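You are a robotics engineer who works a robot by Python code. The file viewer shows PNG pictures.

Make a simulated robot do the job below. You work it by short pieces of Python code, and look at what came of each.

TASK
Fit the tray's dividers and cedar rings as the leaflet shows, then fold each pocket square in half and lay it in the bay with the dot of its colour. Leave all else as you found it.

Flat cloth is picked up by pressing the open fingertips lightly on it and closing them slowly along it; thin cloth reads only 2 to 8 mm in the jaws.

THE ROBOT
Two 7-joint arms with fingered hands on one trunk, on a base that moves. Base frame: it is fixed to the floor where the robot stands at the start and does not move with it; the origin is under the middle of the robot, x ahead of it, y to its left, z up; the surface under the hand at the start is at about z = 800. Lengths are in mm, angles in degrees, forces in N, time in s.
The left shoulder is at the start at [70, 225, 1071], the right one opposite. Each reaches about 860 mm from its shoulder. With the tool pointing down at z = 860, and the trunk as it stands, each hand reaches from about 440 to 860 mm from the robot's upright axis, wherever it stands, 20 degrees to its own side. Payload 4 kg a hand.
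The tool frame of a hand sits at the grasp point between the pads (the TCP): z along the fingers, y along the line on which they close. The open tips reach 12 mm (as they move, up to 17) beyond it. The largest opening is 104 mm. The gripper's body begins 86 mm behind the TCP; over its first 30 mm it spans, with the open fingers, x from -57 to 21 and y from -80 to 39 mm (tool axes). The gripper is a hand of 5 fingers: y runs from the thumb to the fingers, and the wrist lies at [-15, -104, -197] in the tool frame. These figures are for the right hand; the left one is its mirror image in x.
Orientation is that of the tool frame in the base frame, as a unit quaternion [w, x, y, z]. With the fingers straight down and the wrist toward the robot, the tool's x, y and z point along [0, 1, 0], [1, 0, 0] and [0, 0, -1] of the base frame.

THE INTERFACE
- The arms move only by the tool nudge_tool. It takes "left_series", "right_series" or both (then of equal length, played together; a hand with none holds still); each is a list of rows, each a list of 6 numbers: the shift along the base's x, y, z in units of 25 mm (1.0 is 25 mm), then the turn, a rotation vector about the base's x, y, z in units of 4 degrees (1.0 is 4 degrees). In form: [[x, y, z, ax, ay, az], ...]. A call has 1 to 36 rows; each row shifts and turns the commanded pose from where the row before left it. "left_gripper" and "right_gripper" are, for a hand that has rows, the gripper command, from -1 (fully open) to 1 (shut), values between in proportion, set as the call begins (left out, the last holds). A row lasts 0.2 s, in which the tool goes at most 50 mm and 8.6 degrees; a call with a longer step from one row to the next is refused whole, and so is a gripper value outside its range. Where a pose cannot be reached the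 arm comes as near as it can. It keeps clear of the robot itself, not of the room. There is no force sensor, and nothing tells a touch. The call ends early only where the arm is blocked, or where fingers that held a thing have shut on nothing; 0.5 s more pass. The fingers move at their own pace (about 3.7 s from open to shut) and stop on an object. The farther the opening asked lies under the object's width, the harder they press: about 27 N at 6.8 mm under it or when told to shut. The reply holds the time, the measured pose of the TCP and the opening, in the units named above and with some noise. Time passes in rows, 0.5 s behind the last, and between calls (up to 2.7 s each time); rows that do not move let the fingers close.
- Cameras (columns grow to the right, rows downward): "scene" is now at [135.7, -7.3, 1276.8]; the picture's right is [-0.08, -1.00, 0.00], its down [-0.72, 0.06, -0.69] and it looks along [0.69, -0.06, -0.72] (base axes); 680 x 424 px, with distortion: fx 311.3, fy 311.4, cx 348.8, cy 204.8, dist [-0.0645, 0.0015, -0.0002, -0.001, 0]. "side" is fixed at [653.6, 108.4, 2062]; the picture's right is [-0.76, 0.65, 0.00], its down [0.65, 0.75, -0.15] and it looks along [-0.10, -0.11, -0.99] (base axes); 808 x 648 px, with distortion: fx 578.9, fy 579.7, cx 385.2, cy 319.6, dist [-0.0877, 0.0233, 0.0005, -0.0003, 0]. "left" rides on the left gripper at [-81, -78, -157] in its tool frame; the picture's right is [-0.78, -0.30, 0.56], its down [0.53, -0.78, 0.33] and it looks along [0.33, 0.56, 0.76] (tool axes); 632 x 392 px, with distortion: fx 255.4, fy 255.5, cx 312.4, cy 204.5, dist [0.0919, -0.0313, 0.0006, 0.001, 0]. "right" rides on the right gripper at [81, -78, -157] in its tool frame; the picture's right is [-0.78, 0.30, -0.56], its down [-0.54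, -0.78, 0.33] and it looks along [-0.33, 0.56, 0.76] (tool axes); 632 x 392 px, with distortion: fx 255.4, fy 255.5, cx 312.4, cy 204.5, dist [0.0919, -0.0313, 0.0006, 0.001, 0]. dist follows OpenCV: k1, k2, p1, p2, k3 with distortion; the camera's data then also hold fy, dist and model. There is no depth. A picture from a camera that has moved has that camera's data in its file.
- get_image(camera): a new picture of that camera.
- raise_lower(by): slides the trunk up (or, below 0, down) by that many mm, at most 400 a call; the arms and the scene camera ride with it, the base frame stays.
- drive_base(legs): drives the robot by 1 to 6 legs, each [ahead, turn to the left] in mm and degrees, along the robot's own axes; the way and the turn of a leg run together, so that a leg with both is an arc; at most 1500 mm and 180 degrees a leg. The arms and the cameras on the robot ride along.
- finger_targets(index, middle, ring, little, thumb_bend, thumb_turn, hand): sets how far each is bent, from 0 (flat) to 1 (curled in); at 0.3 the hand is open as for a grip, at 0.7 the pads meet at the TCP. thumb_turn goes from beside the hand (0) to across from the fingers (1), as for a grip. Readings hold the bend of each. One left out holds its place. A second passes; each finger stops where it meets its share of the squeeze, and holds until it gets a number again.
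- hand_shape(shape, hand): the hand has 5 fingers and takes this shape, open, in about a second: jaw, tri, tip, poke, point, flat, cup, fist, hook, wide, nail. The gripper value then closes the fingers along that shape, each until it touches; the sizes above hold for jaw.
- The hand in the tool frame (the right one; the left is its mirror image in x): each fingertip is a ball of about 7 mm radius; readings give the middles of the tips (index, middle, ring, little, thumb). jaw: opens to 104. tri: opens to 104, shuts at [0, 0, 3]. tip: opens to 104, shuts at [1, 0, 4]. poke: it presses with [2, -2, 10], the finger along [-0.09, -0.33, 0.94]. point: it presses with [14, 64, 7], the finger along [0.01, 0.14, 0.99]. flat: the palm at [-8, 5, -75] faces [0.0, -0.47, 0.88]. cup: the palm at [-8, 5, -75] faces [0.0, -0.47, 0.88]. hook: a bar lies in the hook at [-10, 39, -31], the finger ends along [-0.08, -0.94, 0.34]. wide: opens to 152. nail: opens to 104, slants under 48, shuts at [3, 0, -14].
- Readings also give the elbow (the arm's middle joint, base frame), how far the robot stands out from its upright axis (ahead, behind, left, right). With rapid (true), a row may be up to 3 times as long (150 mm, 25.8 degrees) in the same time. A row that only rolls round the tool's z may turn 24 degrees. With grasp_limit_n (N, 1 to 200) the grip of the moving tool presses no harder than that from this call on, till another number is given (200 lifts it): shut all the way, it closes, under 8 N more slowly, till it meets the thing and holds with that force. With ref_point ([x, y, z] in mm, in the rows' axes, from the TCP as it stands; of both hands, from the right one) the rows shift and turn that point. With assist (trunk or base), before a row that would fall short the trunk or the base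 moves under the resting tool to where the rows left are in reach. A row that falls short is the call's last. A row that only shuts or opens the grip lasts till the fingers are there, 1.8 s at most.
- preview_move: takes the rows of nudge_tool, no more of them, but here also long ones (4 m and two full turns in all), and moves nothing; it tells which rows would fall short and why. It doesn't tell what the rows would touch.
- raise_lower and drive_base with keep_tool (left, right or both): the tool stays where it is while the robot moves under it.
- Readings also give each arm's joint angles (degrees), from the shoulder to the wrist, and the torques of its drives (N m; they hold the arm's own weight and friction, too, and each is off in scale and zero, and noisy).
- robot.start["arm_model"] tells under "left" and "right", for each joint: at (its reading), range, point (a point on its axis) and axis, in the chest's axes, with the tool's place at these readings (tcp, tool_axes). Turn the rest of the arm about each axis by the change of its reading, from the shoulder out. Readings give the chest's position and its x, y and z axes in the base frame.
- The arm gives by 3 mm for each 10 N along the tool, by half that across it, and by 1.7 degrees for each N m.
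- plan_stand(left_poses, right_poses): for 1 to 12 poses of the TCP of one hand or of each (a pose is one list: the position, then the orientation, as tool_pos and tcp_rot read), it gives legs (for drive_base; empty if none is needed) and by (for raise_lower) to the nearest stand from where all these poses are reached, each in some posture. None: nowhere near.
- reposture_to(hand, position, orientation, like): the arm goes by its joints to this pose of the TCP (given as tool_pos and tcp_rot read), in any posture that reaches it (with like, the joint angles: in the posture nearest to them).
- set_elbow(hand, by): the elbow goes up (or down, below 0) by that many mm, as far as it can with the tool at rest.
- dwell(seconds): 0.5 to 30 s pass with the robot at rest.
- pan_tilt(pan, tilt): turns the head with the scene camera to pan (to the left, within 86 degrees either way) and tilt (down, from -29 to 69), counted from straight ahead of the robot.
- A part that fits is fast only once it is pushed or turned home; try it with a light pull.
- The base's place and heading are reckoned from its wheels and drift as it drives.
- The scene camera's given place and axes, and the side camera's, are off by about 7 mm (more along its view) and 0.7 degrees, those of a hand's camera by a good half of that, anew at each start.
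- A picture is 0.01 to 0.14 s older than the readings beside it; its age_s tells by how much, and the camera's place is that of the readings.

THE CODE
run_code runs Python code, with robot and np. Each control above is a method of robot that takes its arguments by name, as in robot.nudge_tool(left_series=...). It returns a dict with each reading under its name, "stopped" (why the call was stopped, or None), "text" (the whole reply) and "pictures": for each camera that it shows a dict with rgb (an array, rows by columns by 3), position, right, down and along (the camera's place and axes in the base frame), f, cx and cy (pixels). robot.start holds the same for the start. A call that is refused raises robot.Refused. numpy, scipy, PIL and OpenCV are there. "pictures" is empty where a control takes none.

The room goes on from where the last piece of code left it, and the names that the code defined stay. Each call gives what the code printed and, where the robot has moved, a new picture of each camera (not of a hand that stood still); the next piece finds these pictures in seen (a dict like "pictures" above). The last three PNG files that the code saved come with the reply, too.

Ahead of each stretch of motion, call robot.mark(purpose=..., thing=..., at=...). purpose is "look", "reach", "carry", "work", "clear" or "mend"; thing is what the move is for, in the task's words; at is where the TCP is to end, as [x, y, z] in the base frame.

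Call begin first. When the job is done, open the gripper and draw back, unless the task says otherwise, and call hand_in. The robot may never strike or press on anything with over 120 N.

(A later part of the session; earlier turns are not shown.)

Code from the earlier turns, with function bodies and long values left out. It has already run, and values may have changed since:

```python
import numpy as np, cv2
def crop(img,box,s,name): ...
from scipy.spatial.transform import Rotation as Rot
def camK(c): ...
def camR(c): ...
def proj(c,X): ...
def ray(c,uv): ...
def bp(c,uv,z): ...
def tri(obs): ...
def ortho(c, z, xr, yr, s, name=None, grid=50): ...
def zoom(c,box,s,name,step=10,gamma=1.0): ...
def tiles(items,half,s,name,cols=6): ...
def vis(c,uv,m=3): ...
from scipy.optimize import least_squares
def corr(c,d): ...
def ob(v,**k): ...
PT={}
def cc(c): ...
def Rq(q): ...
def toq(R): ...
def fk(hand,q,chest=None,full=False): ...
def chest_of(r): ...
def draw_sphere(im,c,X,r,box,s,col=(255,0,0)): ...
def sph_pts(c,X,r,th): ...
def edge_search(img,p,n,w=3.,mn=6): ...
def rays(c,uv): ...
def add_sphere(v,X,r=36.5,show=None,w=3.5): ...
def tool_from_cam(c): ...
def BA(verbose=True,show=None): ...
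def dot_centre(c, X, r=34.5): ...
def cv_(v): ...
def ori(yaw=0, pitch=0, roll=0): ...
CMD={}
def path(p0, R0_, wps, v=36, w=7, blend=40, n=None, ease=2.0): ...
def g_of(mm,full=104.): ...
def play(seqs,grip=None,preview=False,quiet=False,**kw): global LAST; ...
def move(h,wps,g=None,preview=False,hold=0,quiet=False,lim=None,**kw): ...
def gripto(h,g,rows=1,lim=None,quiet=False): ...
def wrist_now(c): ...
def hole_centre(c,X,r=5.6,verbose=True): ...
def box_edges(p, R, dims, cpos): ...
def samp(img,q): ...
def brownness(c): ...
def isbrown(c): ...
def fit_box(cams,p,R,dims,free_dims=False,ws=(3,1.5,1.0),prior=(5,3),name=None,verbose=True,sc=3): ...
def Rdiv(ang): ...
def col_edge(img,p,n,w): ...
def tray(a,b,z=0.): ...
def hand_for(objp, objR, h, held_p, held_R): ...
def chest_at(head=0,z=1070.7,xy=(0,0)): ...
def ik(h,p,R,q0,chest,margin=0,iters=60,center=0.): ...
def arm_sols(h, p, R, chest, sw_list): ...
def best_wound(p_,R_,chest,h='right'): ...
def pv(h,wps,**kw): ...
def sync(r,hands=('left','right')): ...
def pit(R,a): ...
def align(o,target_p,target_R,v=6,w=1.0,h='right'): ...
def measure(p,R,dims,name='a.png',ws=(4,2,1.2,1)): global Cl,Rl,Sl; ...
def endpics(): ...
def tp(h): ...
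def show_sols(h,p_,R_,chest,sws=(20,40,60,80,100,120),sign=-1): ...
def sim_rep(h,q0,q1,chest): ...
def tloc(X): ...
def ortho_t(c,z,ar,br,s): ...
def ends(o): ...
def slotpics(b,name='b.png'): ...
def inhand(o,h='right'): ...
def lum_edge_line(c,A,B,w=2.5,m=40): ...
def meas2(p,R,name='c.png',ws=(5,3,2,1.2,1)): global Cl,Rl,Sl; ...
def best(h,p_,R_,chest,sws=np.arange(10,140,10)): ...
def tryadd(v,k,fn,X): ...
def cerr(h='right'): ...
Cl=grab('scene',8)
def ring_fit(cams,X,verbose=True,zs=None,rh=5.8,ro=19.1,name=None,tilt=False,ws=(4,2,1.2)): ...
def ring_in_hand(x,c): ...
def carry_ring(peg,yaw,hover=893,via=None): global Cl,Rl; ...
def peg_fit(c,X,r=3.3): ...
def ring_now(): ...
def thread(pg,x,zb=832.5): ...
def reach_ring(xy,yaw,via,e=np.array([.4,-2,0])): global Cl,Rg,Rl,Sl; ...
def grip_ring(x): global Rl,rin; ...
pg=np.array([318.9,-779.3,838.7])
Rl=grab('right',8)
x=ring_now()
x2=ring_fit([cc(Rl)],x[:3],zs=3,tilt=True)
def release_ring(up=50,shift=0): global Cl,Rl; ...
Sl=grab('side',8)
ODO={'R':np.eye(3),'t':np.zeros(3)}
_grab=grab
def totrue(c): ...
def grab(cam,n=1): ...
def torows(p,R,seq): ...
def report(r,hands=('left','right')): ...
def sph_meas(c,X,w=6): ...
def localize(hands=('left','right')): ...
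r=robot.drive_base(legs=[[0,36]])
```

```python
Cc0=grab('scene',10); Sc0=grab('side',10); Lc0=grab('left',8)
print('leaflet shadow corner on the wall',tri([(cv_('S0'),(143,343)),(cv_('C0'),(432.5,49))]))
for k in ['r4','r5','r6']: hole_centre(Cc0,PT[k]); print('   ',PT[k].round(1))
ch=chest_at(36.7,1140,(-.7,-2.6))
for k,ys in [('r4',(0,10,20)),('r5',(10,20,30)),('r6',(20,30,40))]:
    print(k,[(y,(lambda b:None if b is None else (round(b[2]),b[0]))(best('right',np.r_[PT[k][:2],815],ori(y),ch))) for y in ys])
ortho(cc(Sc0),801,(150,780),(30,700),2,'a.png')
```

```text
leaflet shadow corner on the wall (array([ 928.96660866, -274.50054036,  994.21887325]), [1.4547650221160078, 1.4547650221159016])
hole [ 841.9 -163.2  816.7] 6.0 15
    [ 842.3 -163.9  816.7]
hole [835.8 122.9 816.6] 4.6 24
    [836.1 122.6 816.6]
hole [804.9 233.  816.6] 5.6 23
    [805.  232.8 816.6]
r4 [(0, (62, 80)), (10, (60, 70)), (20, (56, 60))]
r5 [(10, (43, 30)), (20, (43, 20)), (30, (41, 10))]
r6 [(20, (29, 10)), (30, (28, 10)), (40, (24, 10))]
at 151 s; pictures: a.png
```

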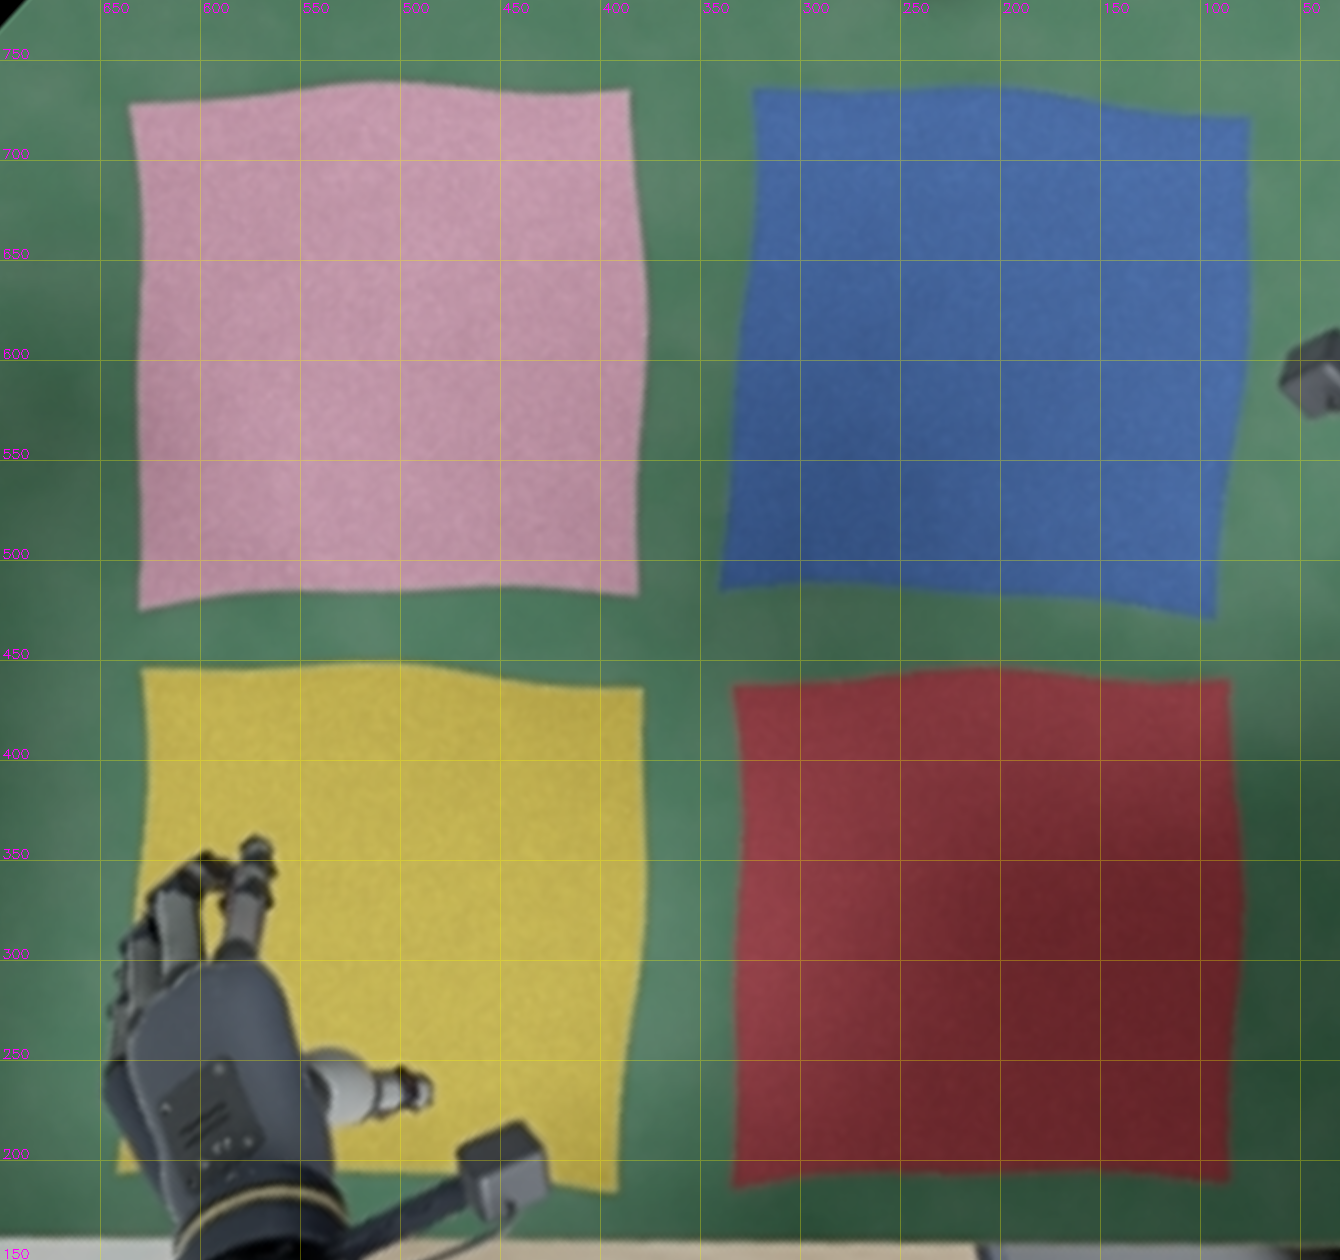

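```python
x=reach_ring(PT['r4'],2,[],e=np.zeros(3))
```

```text
(9, 'every row is in reach')
right pos [ 843.1 -164.9  844.9] err [-0.4 -0.5 -0.1] roterr [0.2 0.  0.1] open 54.5 q [40.0, 64.0, -30.0, 65.7, 50.0, -59.8, 28.9]
t 152.9 stopped None chest [-0.1, -0.3, 1139.5] base [-0.7, -3.2, 37.0]
ring [ 841.99 -164.42  816.4     0.     -0.  ] [('right', 5.8, 48, -0.1), ('right', 19.1, 40, 0.2)]
at 153 s; pictures: scene, right, side, a.png
```

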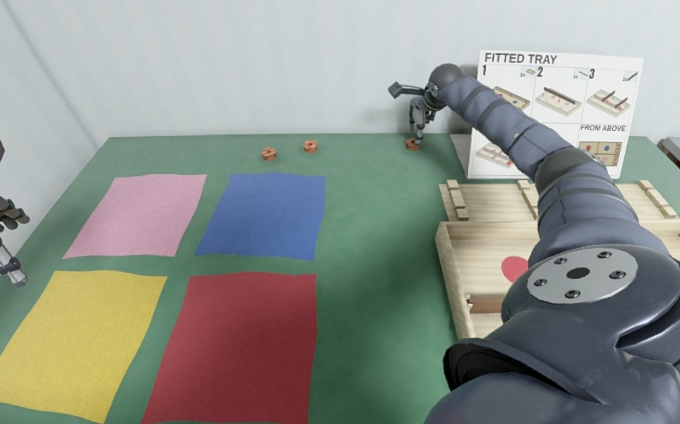

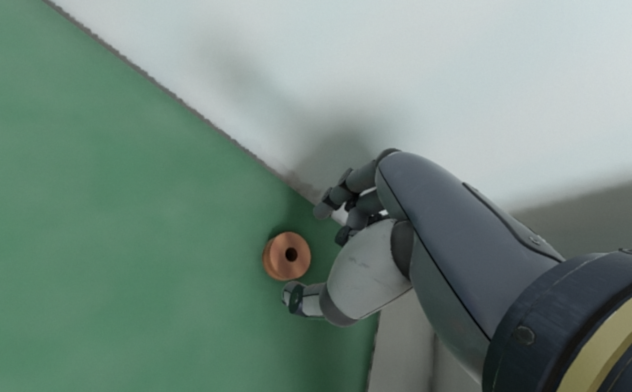

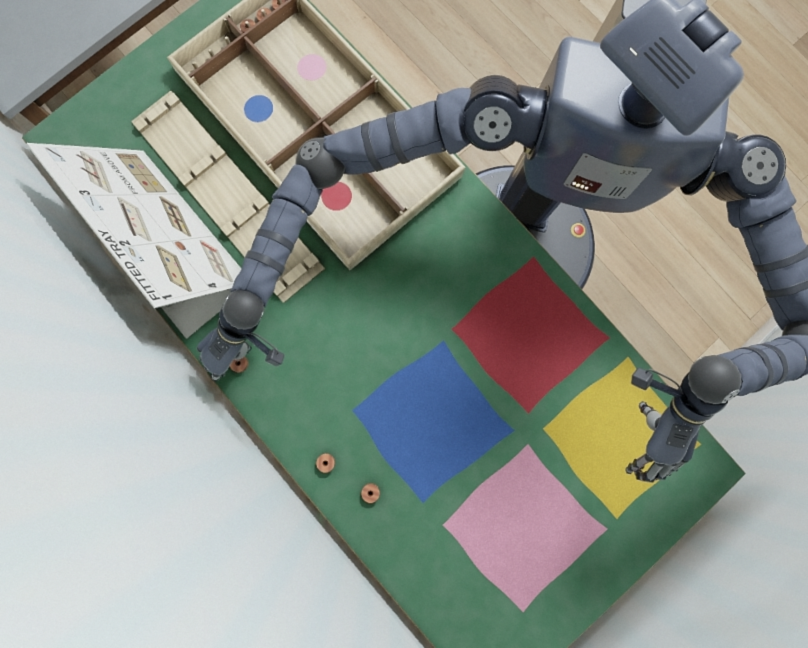

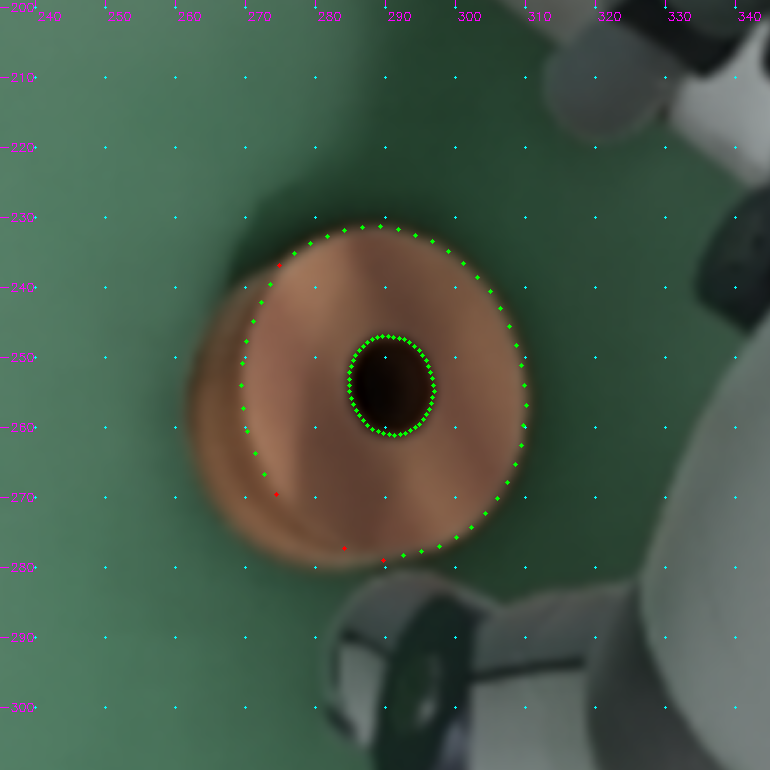

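```python
import inspect
Rl=grab('right',6); x=ring_fit([cc(Rl)],np.r_[x[:2],816.4],name='a.png'); print(x)
assert np.linalg.norm(x[:2]-[842,-164.4])<3
grip_ring(x)
```

```text
ring [ 842.   -164.42  816.4     0.     -0.  ] [('right', 5.8, 48, -0.1), ('right', 19.1, 40, 0.3)]
[ 842.00131338 -164.42409917  816.40023365    0.00007464   -0.00009672]
right pos [ 843.4 -165.1  815.7] err [-0.  -0.6  0.1] roterr [ 0.1 -0.1  0.1] open 32.0 q [38.0, 62.3, -30.3, 63.4, 49.1, -56.3, 28.9]
t 156.0 stopped None chest [-0.1, -0.2, 1139.5] base [-0.7, -3.2, 37.0]
ring [ 842.57 -164.3   816.4     0.     -0.  ] [('right', 5.8, 48, 0.4), ('right', 19.1, 28, -0.0)]
in hand [ 0.89 -1.08 -1.05]
at 156 s; pictures: scene, right, side, a.png
```

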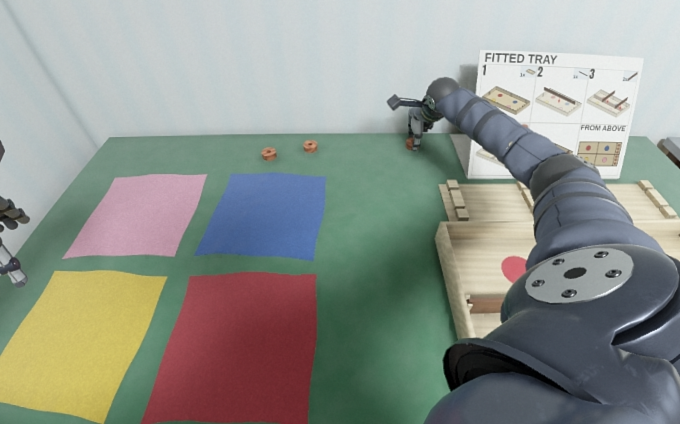

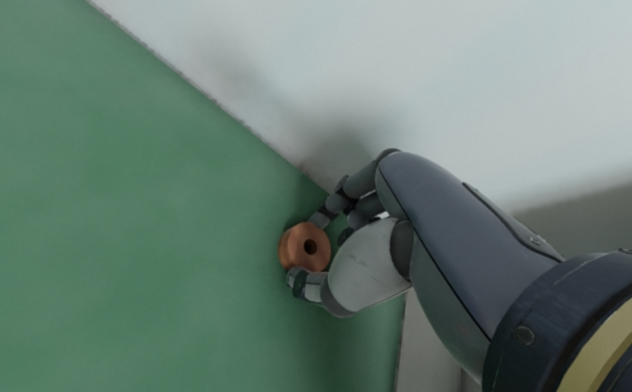

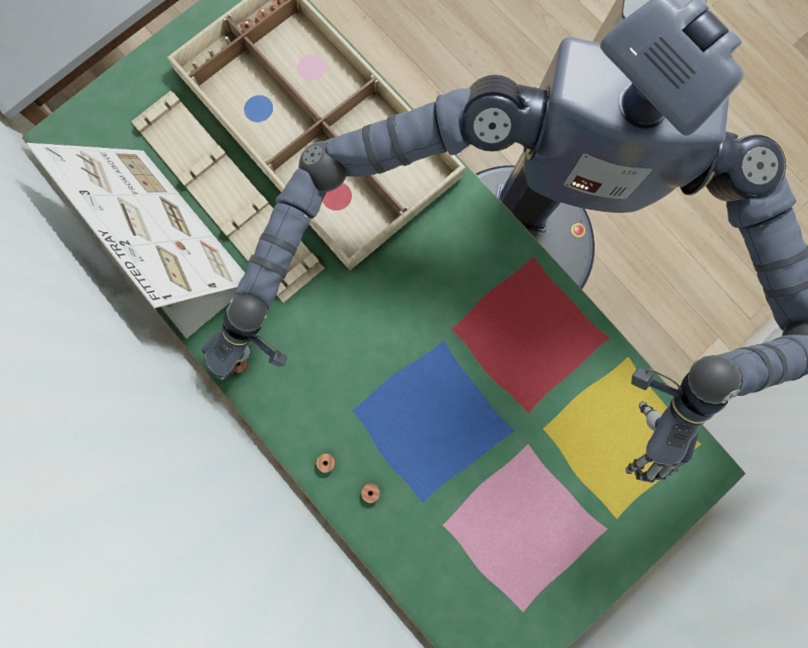

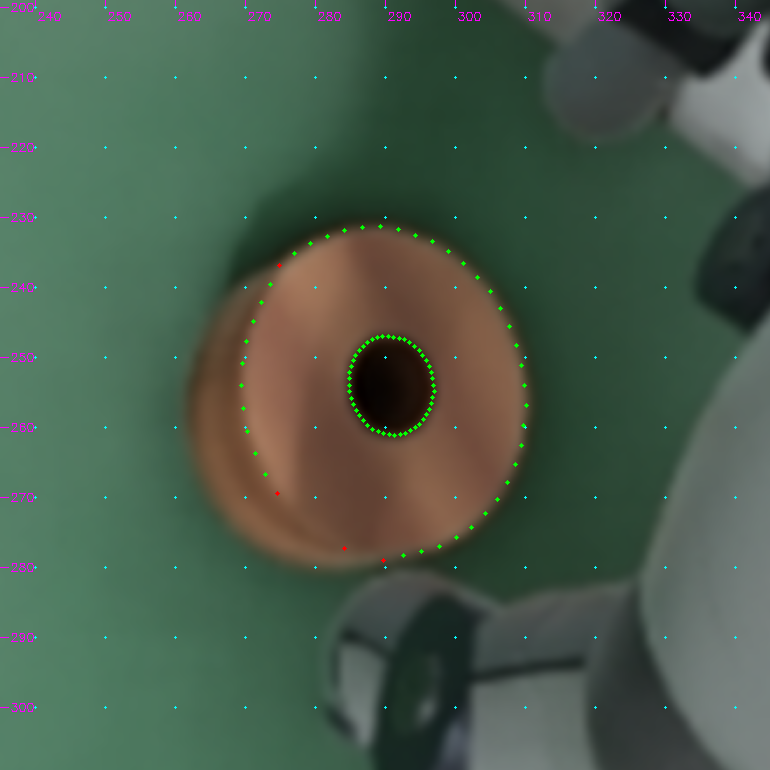

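```python
x=carry_ring(PT['pt2'],-46,hover=897,via=[((650,-215,925),.3),((510,-540,925),.7)])
pg=peg_fit(Rl,PT['pt2']); x=ring_now(); print(pg,x)
```

```text
(26, 'every row is in reach')
right pos [ 380.2 -779.   896.9] err [-0.8  0.  -0.1] roterr [0.1 0.  0.1] open 31.7 q [43.3, 120.3, -146.9, 54.4, 51.6, 34.6, 111.8]
t 161.6 stopped None chest [-0.2, -0.3, 1139.9] base [-0.7, -3.2, 37.0]
ring [ 380.7  -778.26  895.95   -0.07    0.42] [('right', 5.8, 43, 0.4), ('right', 19.1, 24, -0.5)]
in hand [ 0.49 -0.1   0.6 ]
peg expected at [276.7 258.8]
peg [ 379.9 -780.   838.7] 14 [277.5 259. ]
ring [ 380.65 -777.06  897.55    0.     -0.  ] [('right', 5.8, 43, 0.2), ('right', 19.1, 26, -1.4)]
[ 379.87072    -780.0380974   838.66752835] [ 380.65480648 -777.05898809  897.55433116    0.00043937   -0.00015523]
at 162 s; pictures: scene, right, side, a.png
```

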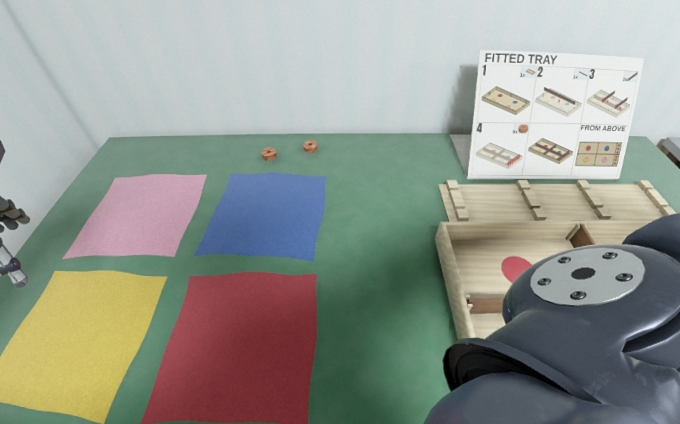

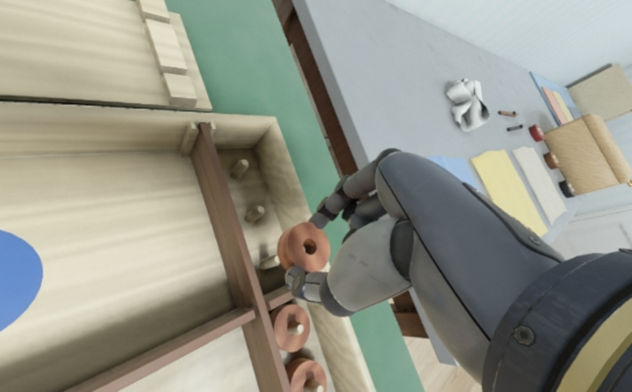

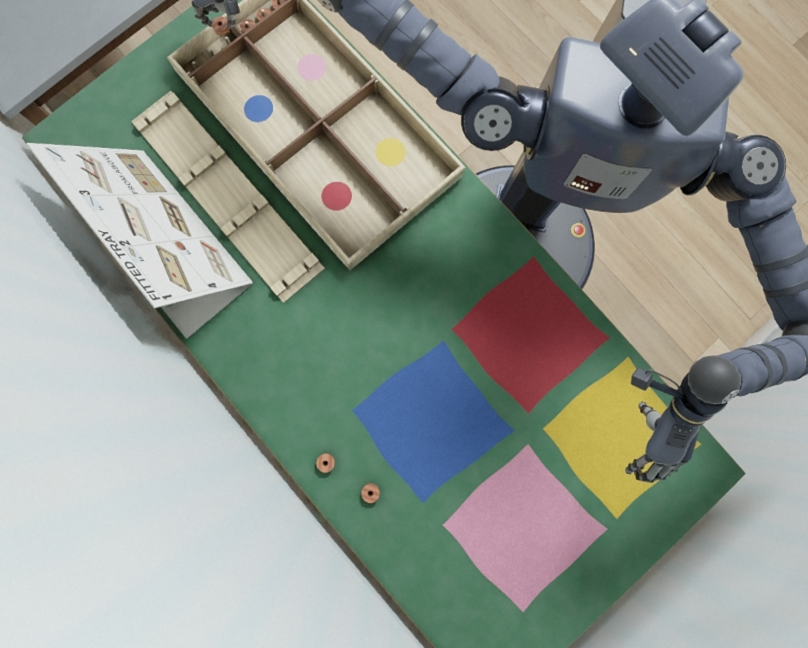

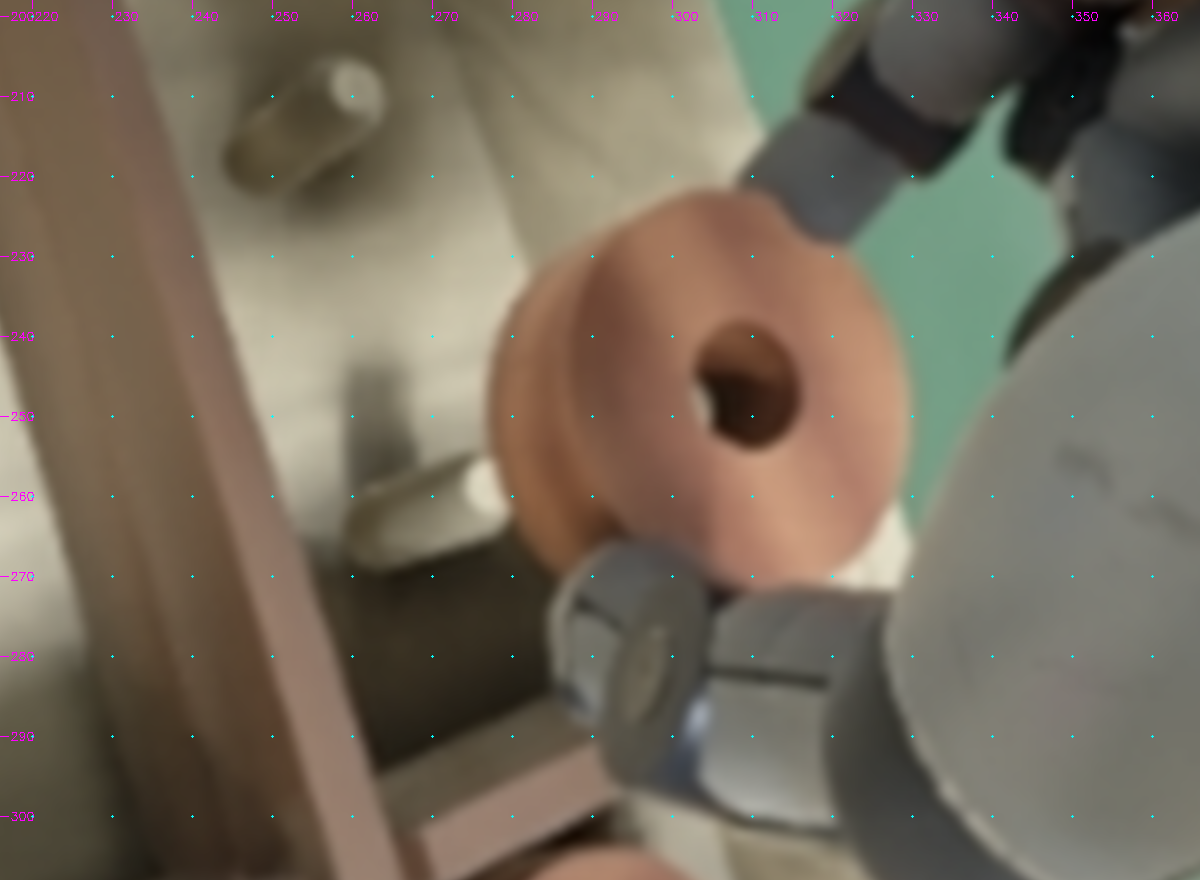

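```python
Rl=grab('right',12); p,R=tool_from_cam(Rl); print(p)
for z in (895,896,897,898):
    xx=ring_fit([cc(Rl)],np.r_[380.7,-778,z])
xx=ring_fit([cc(Rl)],np.r_[380.7,-778,896.5],zs=3,name='a.png')
pg=peg_fit(Rl,PT['pt2']); pg1=peg_fit(Rl,PT['pt1']); pg0=peg_fit(Rl,PT['pt0']); print(PT)
```

```text
[ 380.42077555 -778.67338495  896.55470436]
ring [ 380.7  -778.98  895.     -0.      0.  ] [('right', 5.8, 42, 0.5), ('right', 19.1, 25, 0.4)]
ring [ 380.68 -778.21  896.     -0.      0.  ] [('right', 5.8, 43, 0.3), ('right', 19.1, 24, -0.3)]
ring [ 380.66 -777.46  897.      0.     -0.  ] [('right', 5.8, 43, 0.3), ('right', 19.1, 25, -1.0)]
ring [ 380.65 -776.73  898.      0.     -0.  ] [('right', 5.8, 42, 0.1), ('right', 19.1, 25, -1.6)]
ring [ 380.67 -777.96  896.33   -0.      0.  ] [('right', 5.8, 43, 0.3), ('right', 19.1, 24, -0.5)]
peg [ 379.9 -780.   838.7] 14 [277.5 259. ]
peg [ 429.6 -780.3  838.7] 21 [260.6 209. ]
peg [ 479.1 -780.8  838.7] 22 [244.6 161.9]
{'b_fl': array([736.15788082, 324.34102755, 801.09682787]), 'b_fr': array([722.18160489,  74.829236  , 801.06321004]), 'b_nl': array([485.07117675, 340.63688384, 801.31699582]), 'b_nr': array([470.08770229,  92.63197961, 801.11276362]), 'ld_l_top': array([ 594.15482927, -175.29400377,  856.4916135 ]), 'leaf_bl': array([ 706.7830795 , -283.92611391,  800.39167986]), 'p_fr': array([735.76511384, 385.22174228, 801.35324928]), 'p_nr': array([482.07927341, 380.23638782, 801.24757566]), 'r1': array([437.65142836,  20.28914478, 816.64039807]), 'r2': array([574.28369489,  19.29455008, 816.63428655]), 'r3': array([675.97087446, -86.6074218 , 816.66989737]), 'r4': array([ 842.2781647 , -163.89985498,  816.65000975]), 'r5': array([836.06107023, 122.56216904, 816.63978212]), 'r6': array([804.99221924, 232.8131264 , 816.64746309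]), 'r_fl': array([437.86247119, 335.05036794, 801.14937865]), 'r_fr': array([440.58981105,  84.75352664, 801.16678867]), 'rack_nl': array([ 561.82922488, -202.10847265,  806.73459726]), 's1_l_top': array([ 653.7235413 , -164.16372901,  857.04077775]), 's2_r_top': array([ 648.69963254, -821.26754159,  856.05101655]), 't_fl_bot': array([ 523.10529916, -162.63889732,  800.2332876 ]), 't_fl_top': array([ 522.97168196, -162.97714938,  855.60298064]), 't_nl_in': array([ 193.01680544, -170.72951467,  855.30324285]), 'y_fr': array([436.74763721, 378.18403765, 801.23568178]), 'dot_b': array([ 432.12921714, -600.82042335,  808.22752312]), 'dot_r': array([ 433.79571814, -312.73289054,  808.36694995]), 'dot_y': array([ 270.67036756, -312.08250943,  807.91853741]), 'ld_r_top': array([ 588.54064932, -808.70729301,  855.81453708]), 'pt0': array([ 478.74000783, -779.93484414,  838.66431519]), 'pt1': array([ 429.89210002, -780.01699488,  838.67405322]), 'pt2': array([ 380.25607687, -779.37933676,  838.66752835]), 'pt3': array([ 318.69294817, -779.35678748,  838.67049051]), 'pt4': array([ 269.45517366, -778.90822137,  838.67096006]), 't_fr_top': array([ 518.07452734, -822.15251296,  856.27152916]), 'pt5': array([ 220.4710371 , -778.37832054,  838.66772308])}
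at 162 s; pictures: a.png
```

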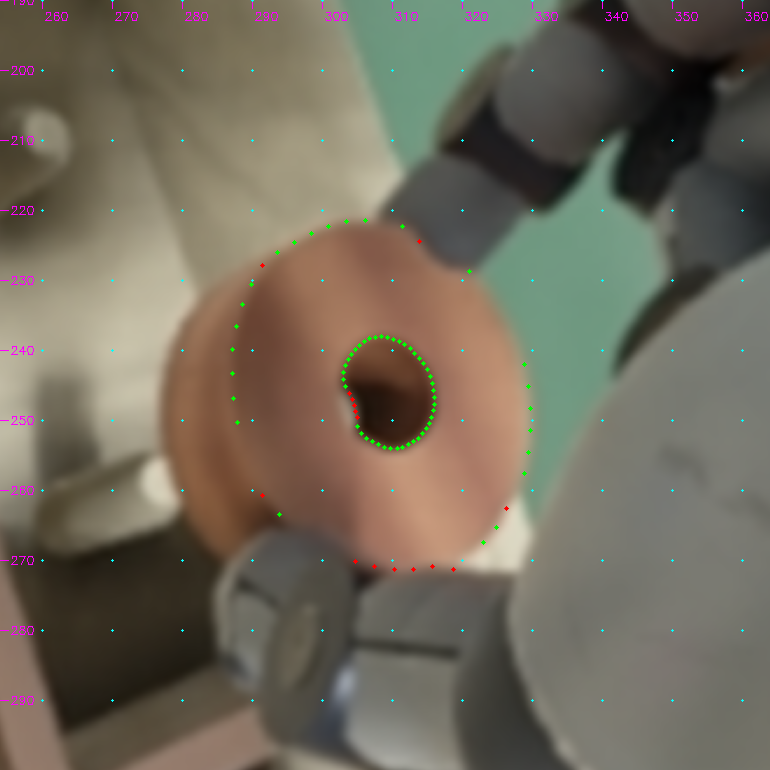

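```python
x=np.array([380.67,-777.65,896.8]); pg=np.array([380.0,-779.9,838.7])
thread(pg,x,zb=833.8)
Rl=grab('right',8); zoom(Rl,(240,190,390,310),7,'a.png')
```

```text
offset [-0.67 -2.25  0.  ]
right pos [ 379.3 -781.1  850.5] err [-0.9  0.2  0.3] roterr [0.1 0.  0.1] open 31.5 q [59.9, 122.5, -147.5, 51.0, 32.9, 28.0, 118.0]
t 163.7 stopped None chest [-0.2, -0.3, 1140.1] base [-0.7, -3.2, 37.0]
deflection [-0.21  0.03  0.42]
at 164 s; pictures: scene, right, side, a.png
```

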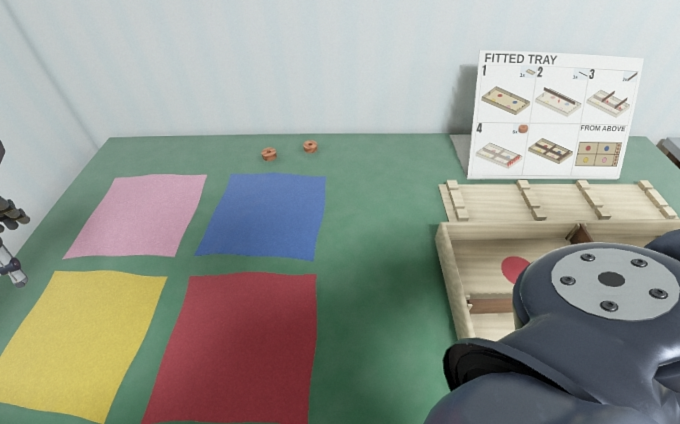

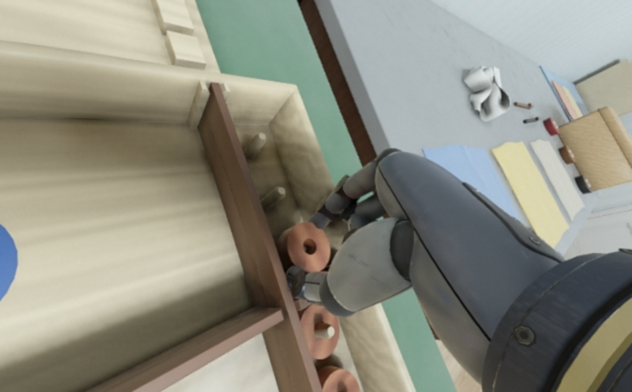

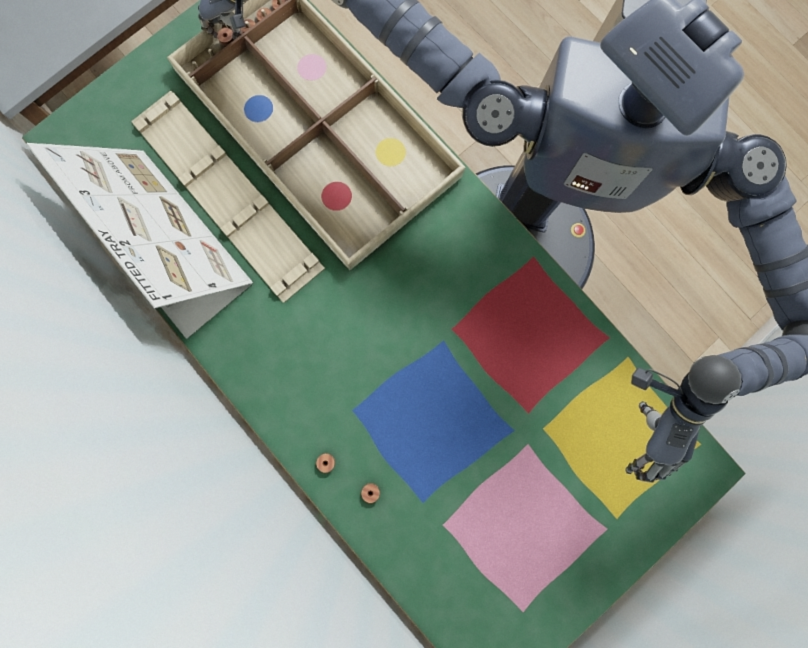

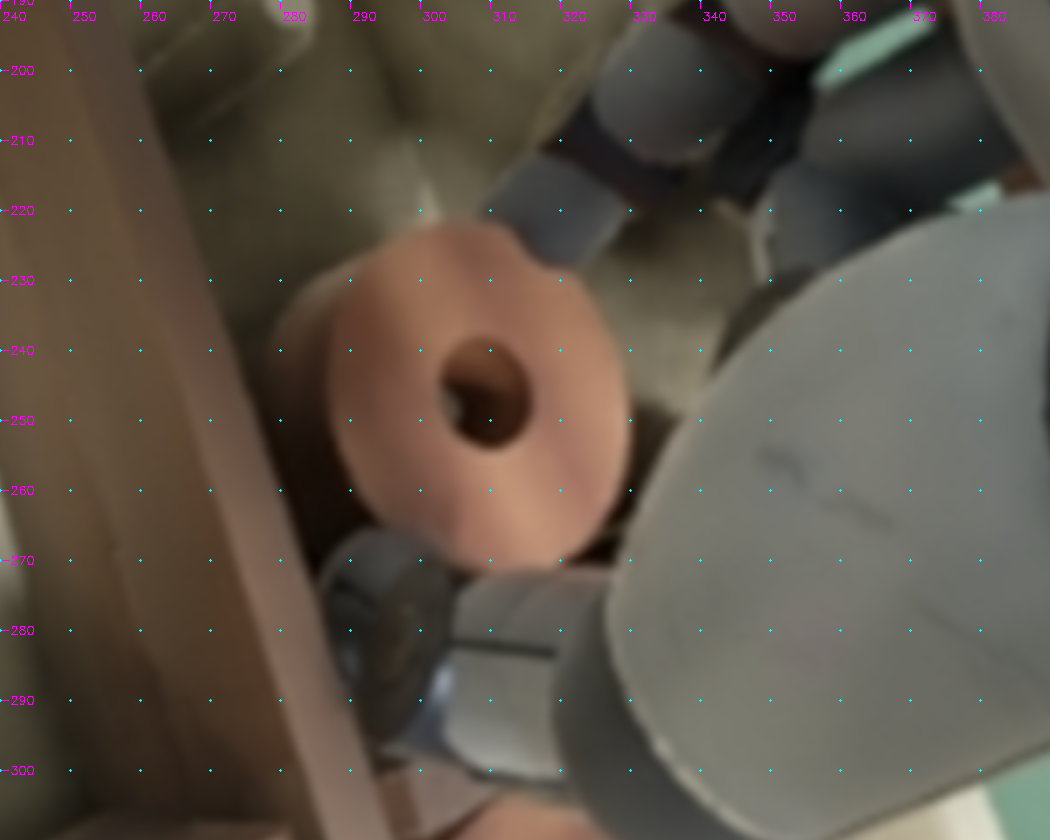

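```python
release_ring(shift=3.5)
ring_fit([cc(Rl)],np.r_[pg[:2],824.4],zs=3,tilt=True,name='a.png')
S=grab('side',6);C=grab('scene',6)
for k in ('r5','r6'): ring_fit([cc(S),cc(C)],PT[k])
```

```text
right pos [ 382.  -783.8  900.6] err [-0.7  0.1  0.4] roterr [0.1 0.  0.1] open 43.0 q [52.7, 126.1, -138.5, 52.4, 23.9, 30.5, 125.8]
t 165.8 stopped None chest [-0.2, -0.3, 1140.0] base [-0.7, -3.2, 37.0]
ring [ 380.24 -779.37  825.21    0.7     1.86] [('right', 5.8, 17, -0.4), ('right', 19.1, 35, 0.0)]
ring [836.1  122.72 816.64  -0.    -0.  ] [('side', 5.8, 48, -1.7), ('side', 19.1, 48, 0.6), ('scene', 5.8, 43, -1.4), ('scene', 19.1, 38, 0.3)]
ring [805.41 233.09 816.65   0.    -0.  ] [('side', 5.8, 37, -1.3), ('side', 19.1, 45, 0.3), ('scene', 5.8, 42, -0.8), ('scene', 19.1, 39, 0.3)]
at 166 s; pictures: scene, right, side, a.png
```

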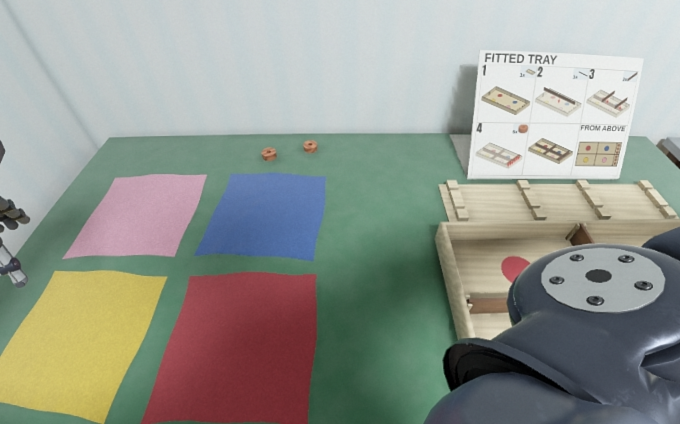

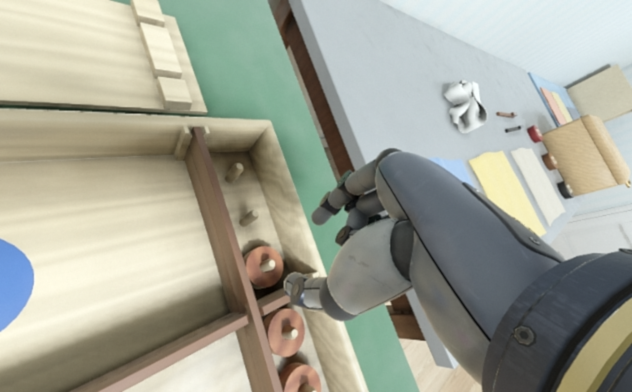

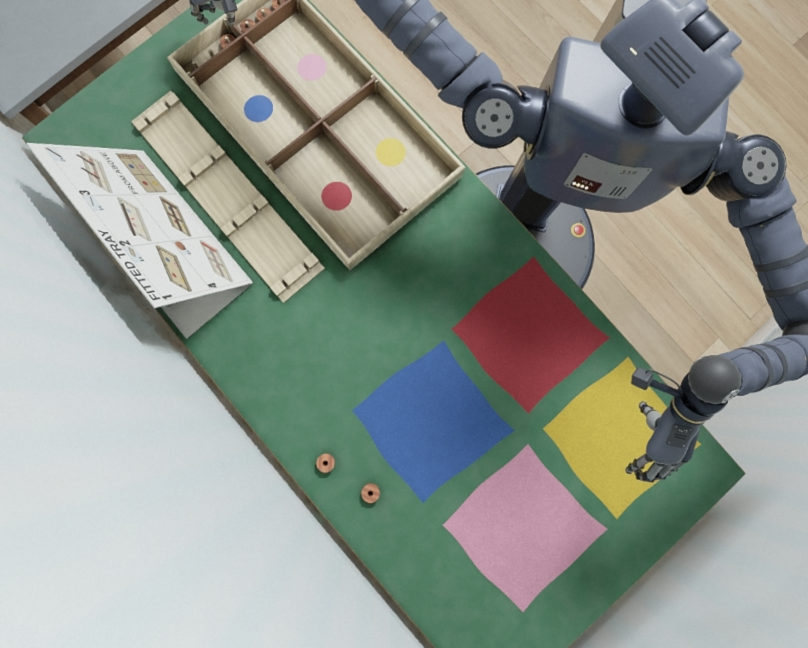

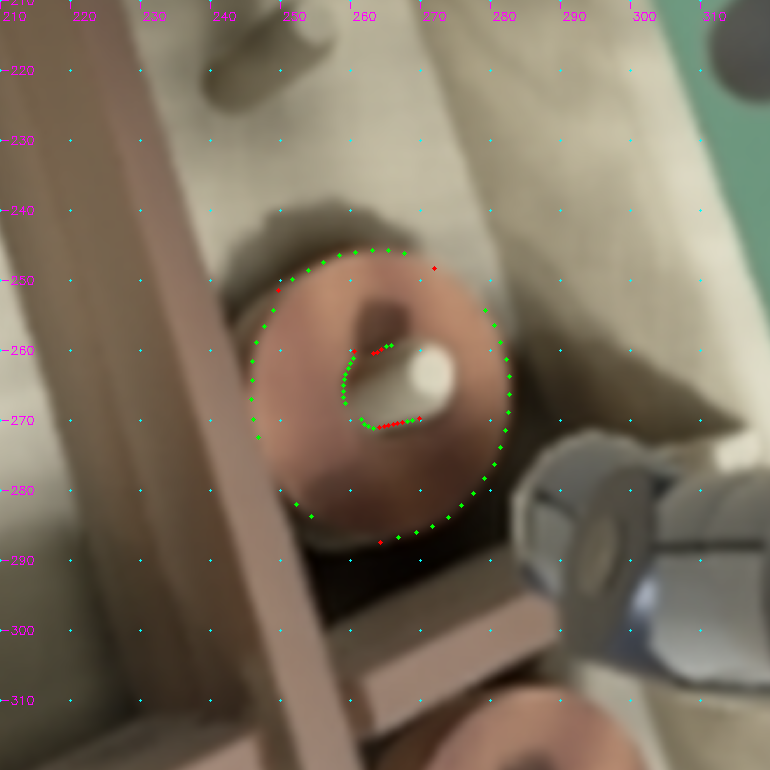

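```python
print([j['range'] for j in robot.start['arm_model']['right']['joints']] if 'joints' in robot.start['arm_model']['right'] else robot.start['arm_model']['right'].keys())
x=reach_ring([836.1,122.7],10,via=[((430,-680,930),.1),((640,-230,925),.6)],e=np.zeros(3))
```

```text
dict_keys(['at', 'range', 'point', 'axis', 'slides', 'tcp', 'tool_axes'])
(27, 'right hand would fall short: row 24, 25, 26, 27 (row 24: joint 1, 2 at its end (1 is at the shoulder); short by 27.0 mm and 1.0 degrees; another posture of the arm reaches the last pose; with assist the robot looks for a place fro')
Traceback (most recent call last):
  File "code89", line 2, in <module>
    x=reach_ring([836.1,122.7],10,via=[((430,-680,930),.1),((640,-230,925),.6)],e=np.zeros(3))
  File "code73", line 8, in reach_ring
    t=pv('right',wp+[(tg-[0,0,32],None)],v=44,w=8); print(t); assert 'every row' in t[1]
                                                                     ^^^^^^^^^^^^^^^^^^^
AssertionError
at 166 s; pictures: scene, side
```

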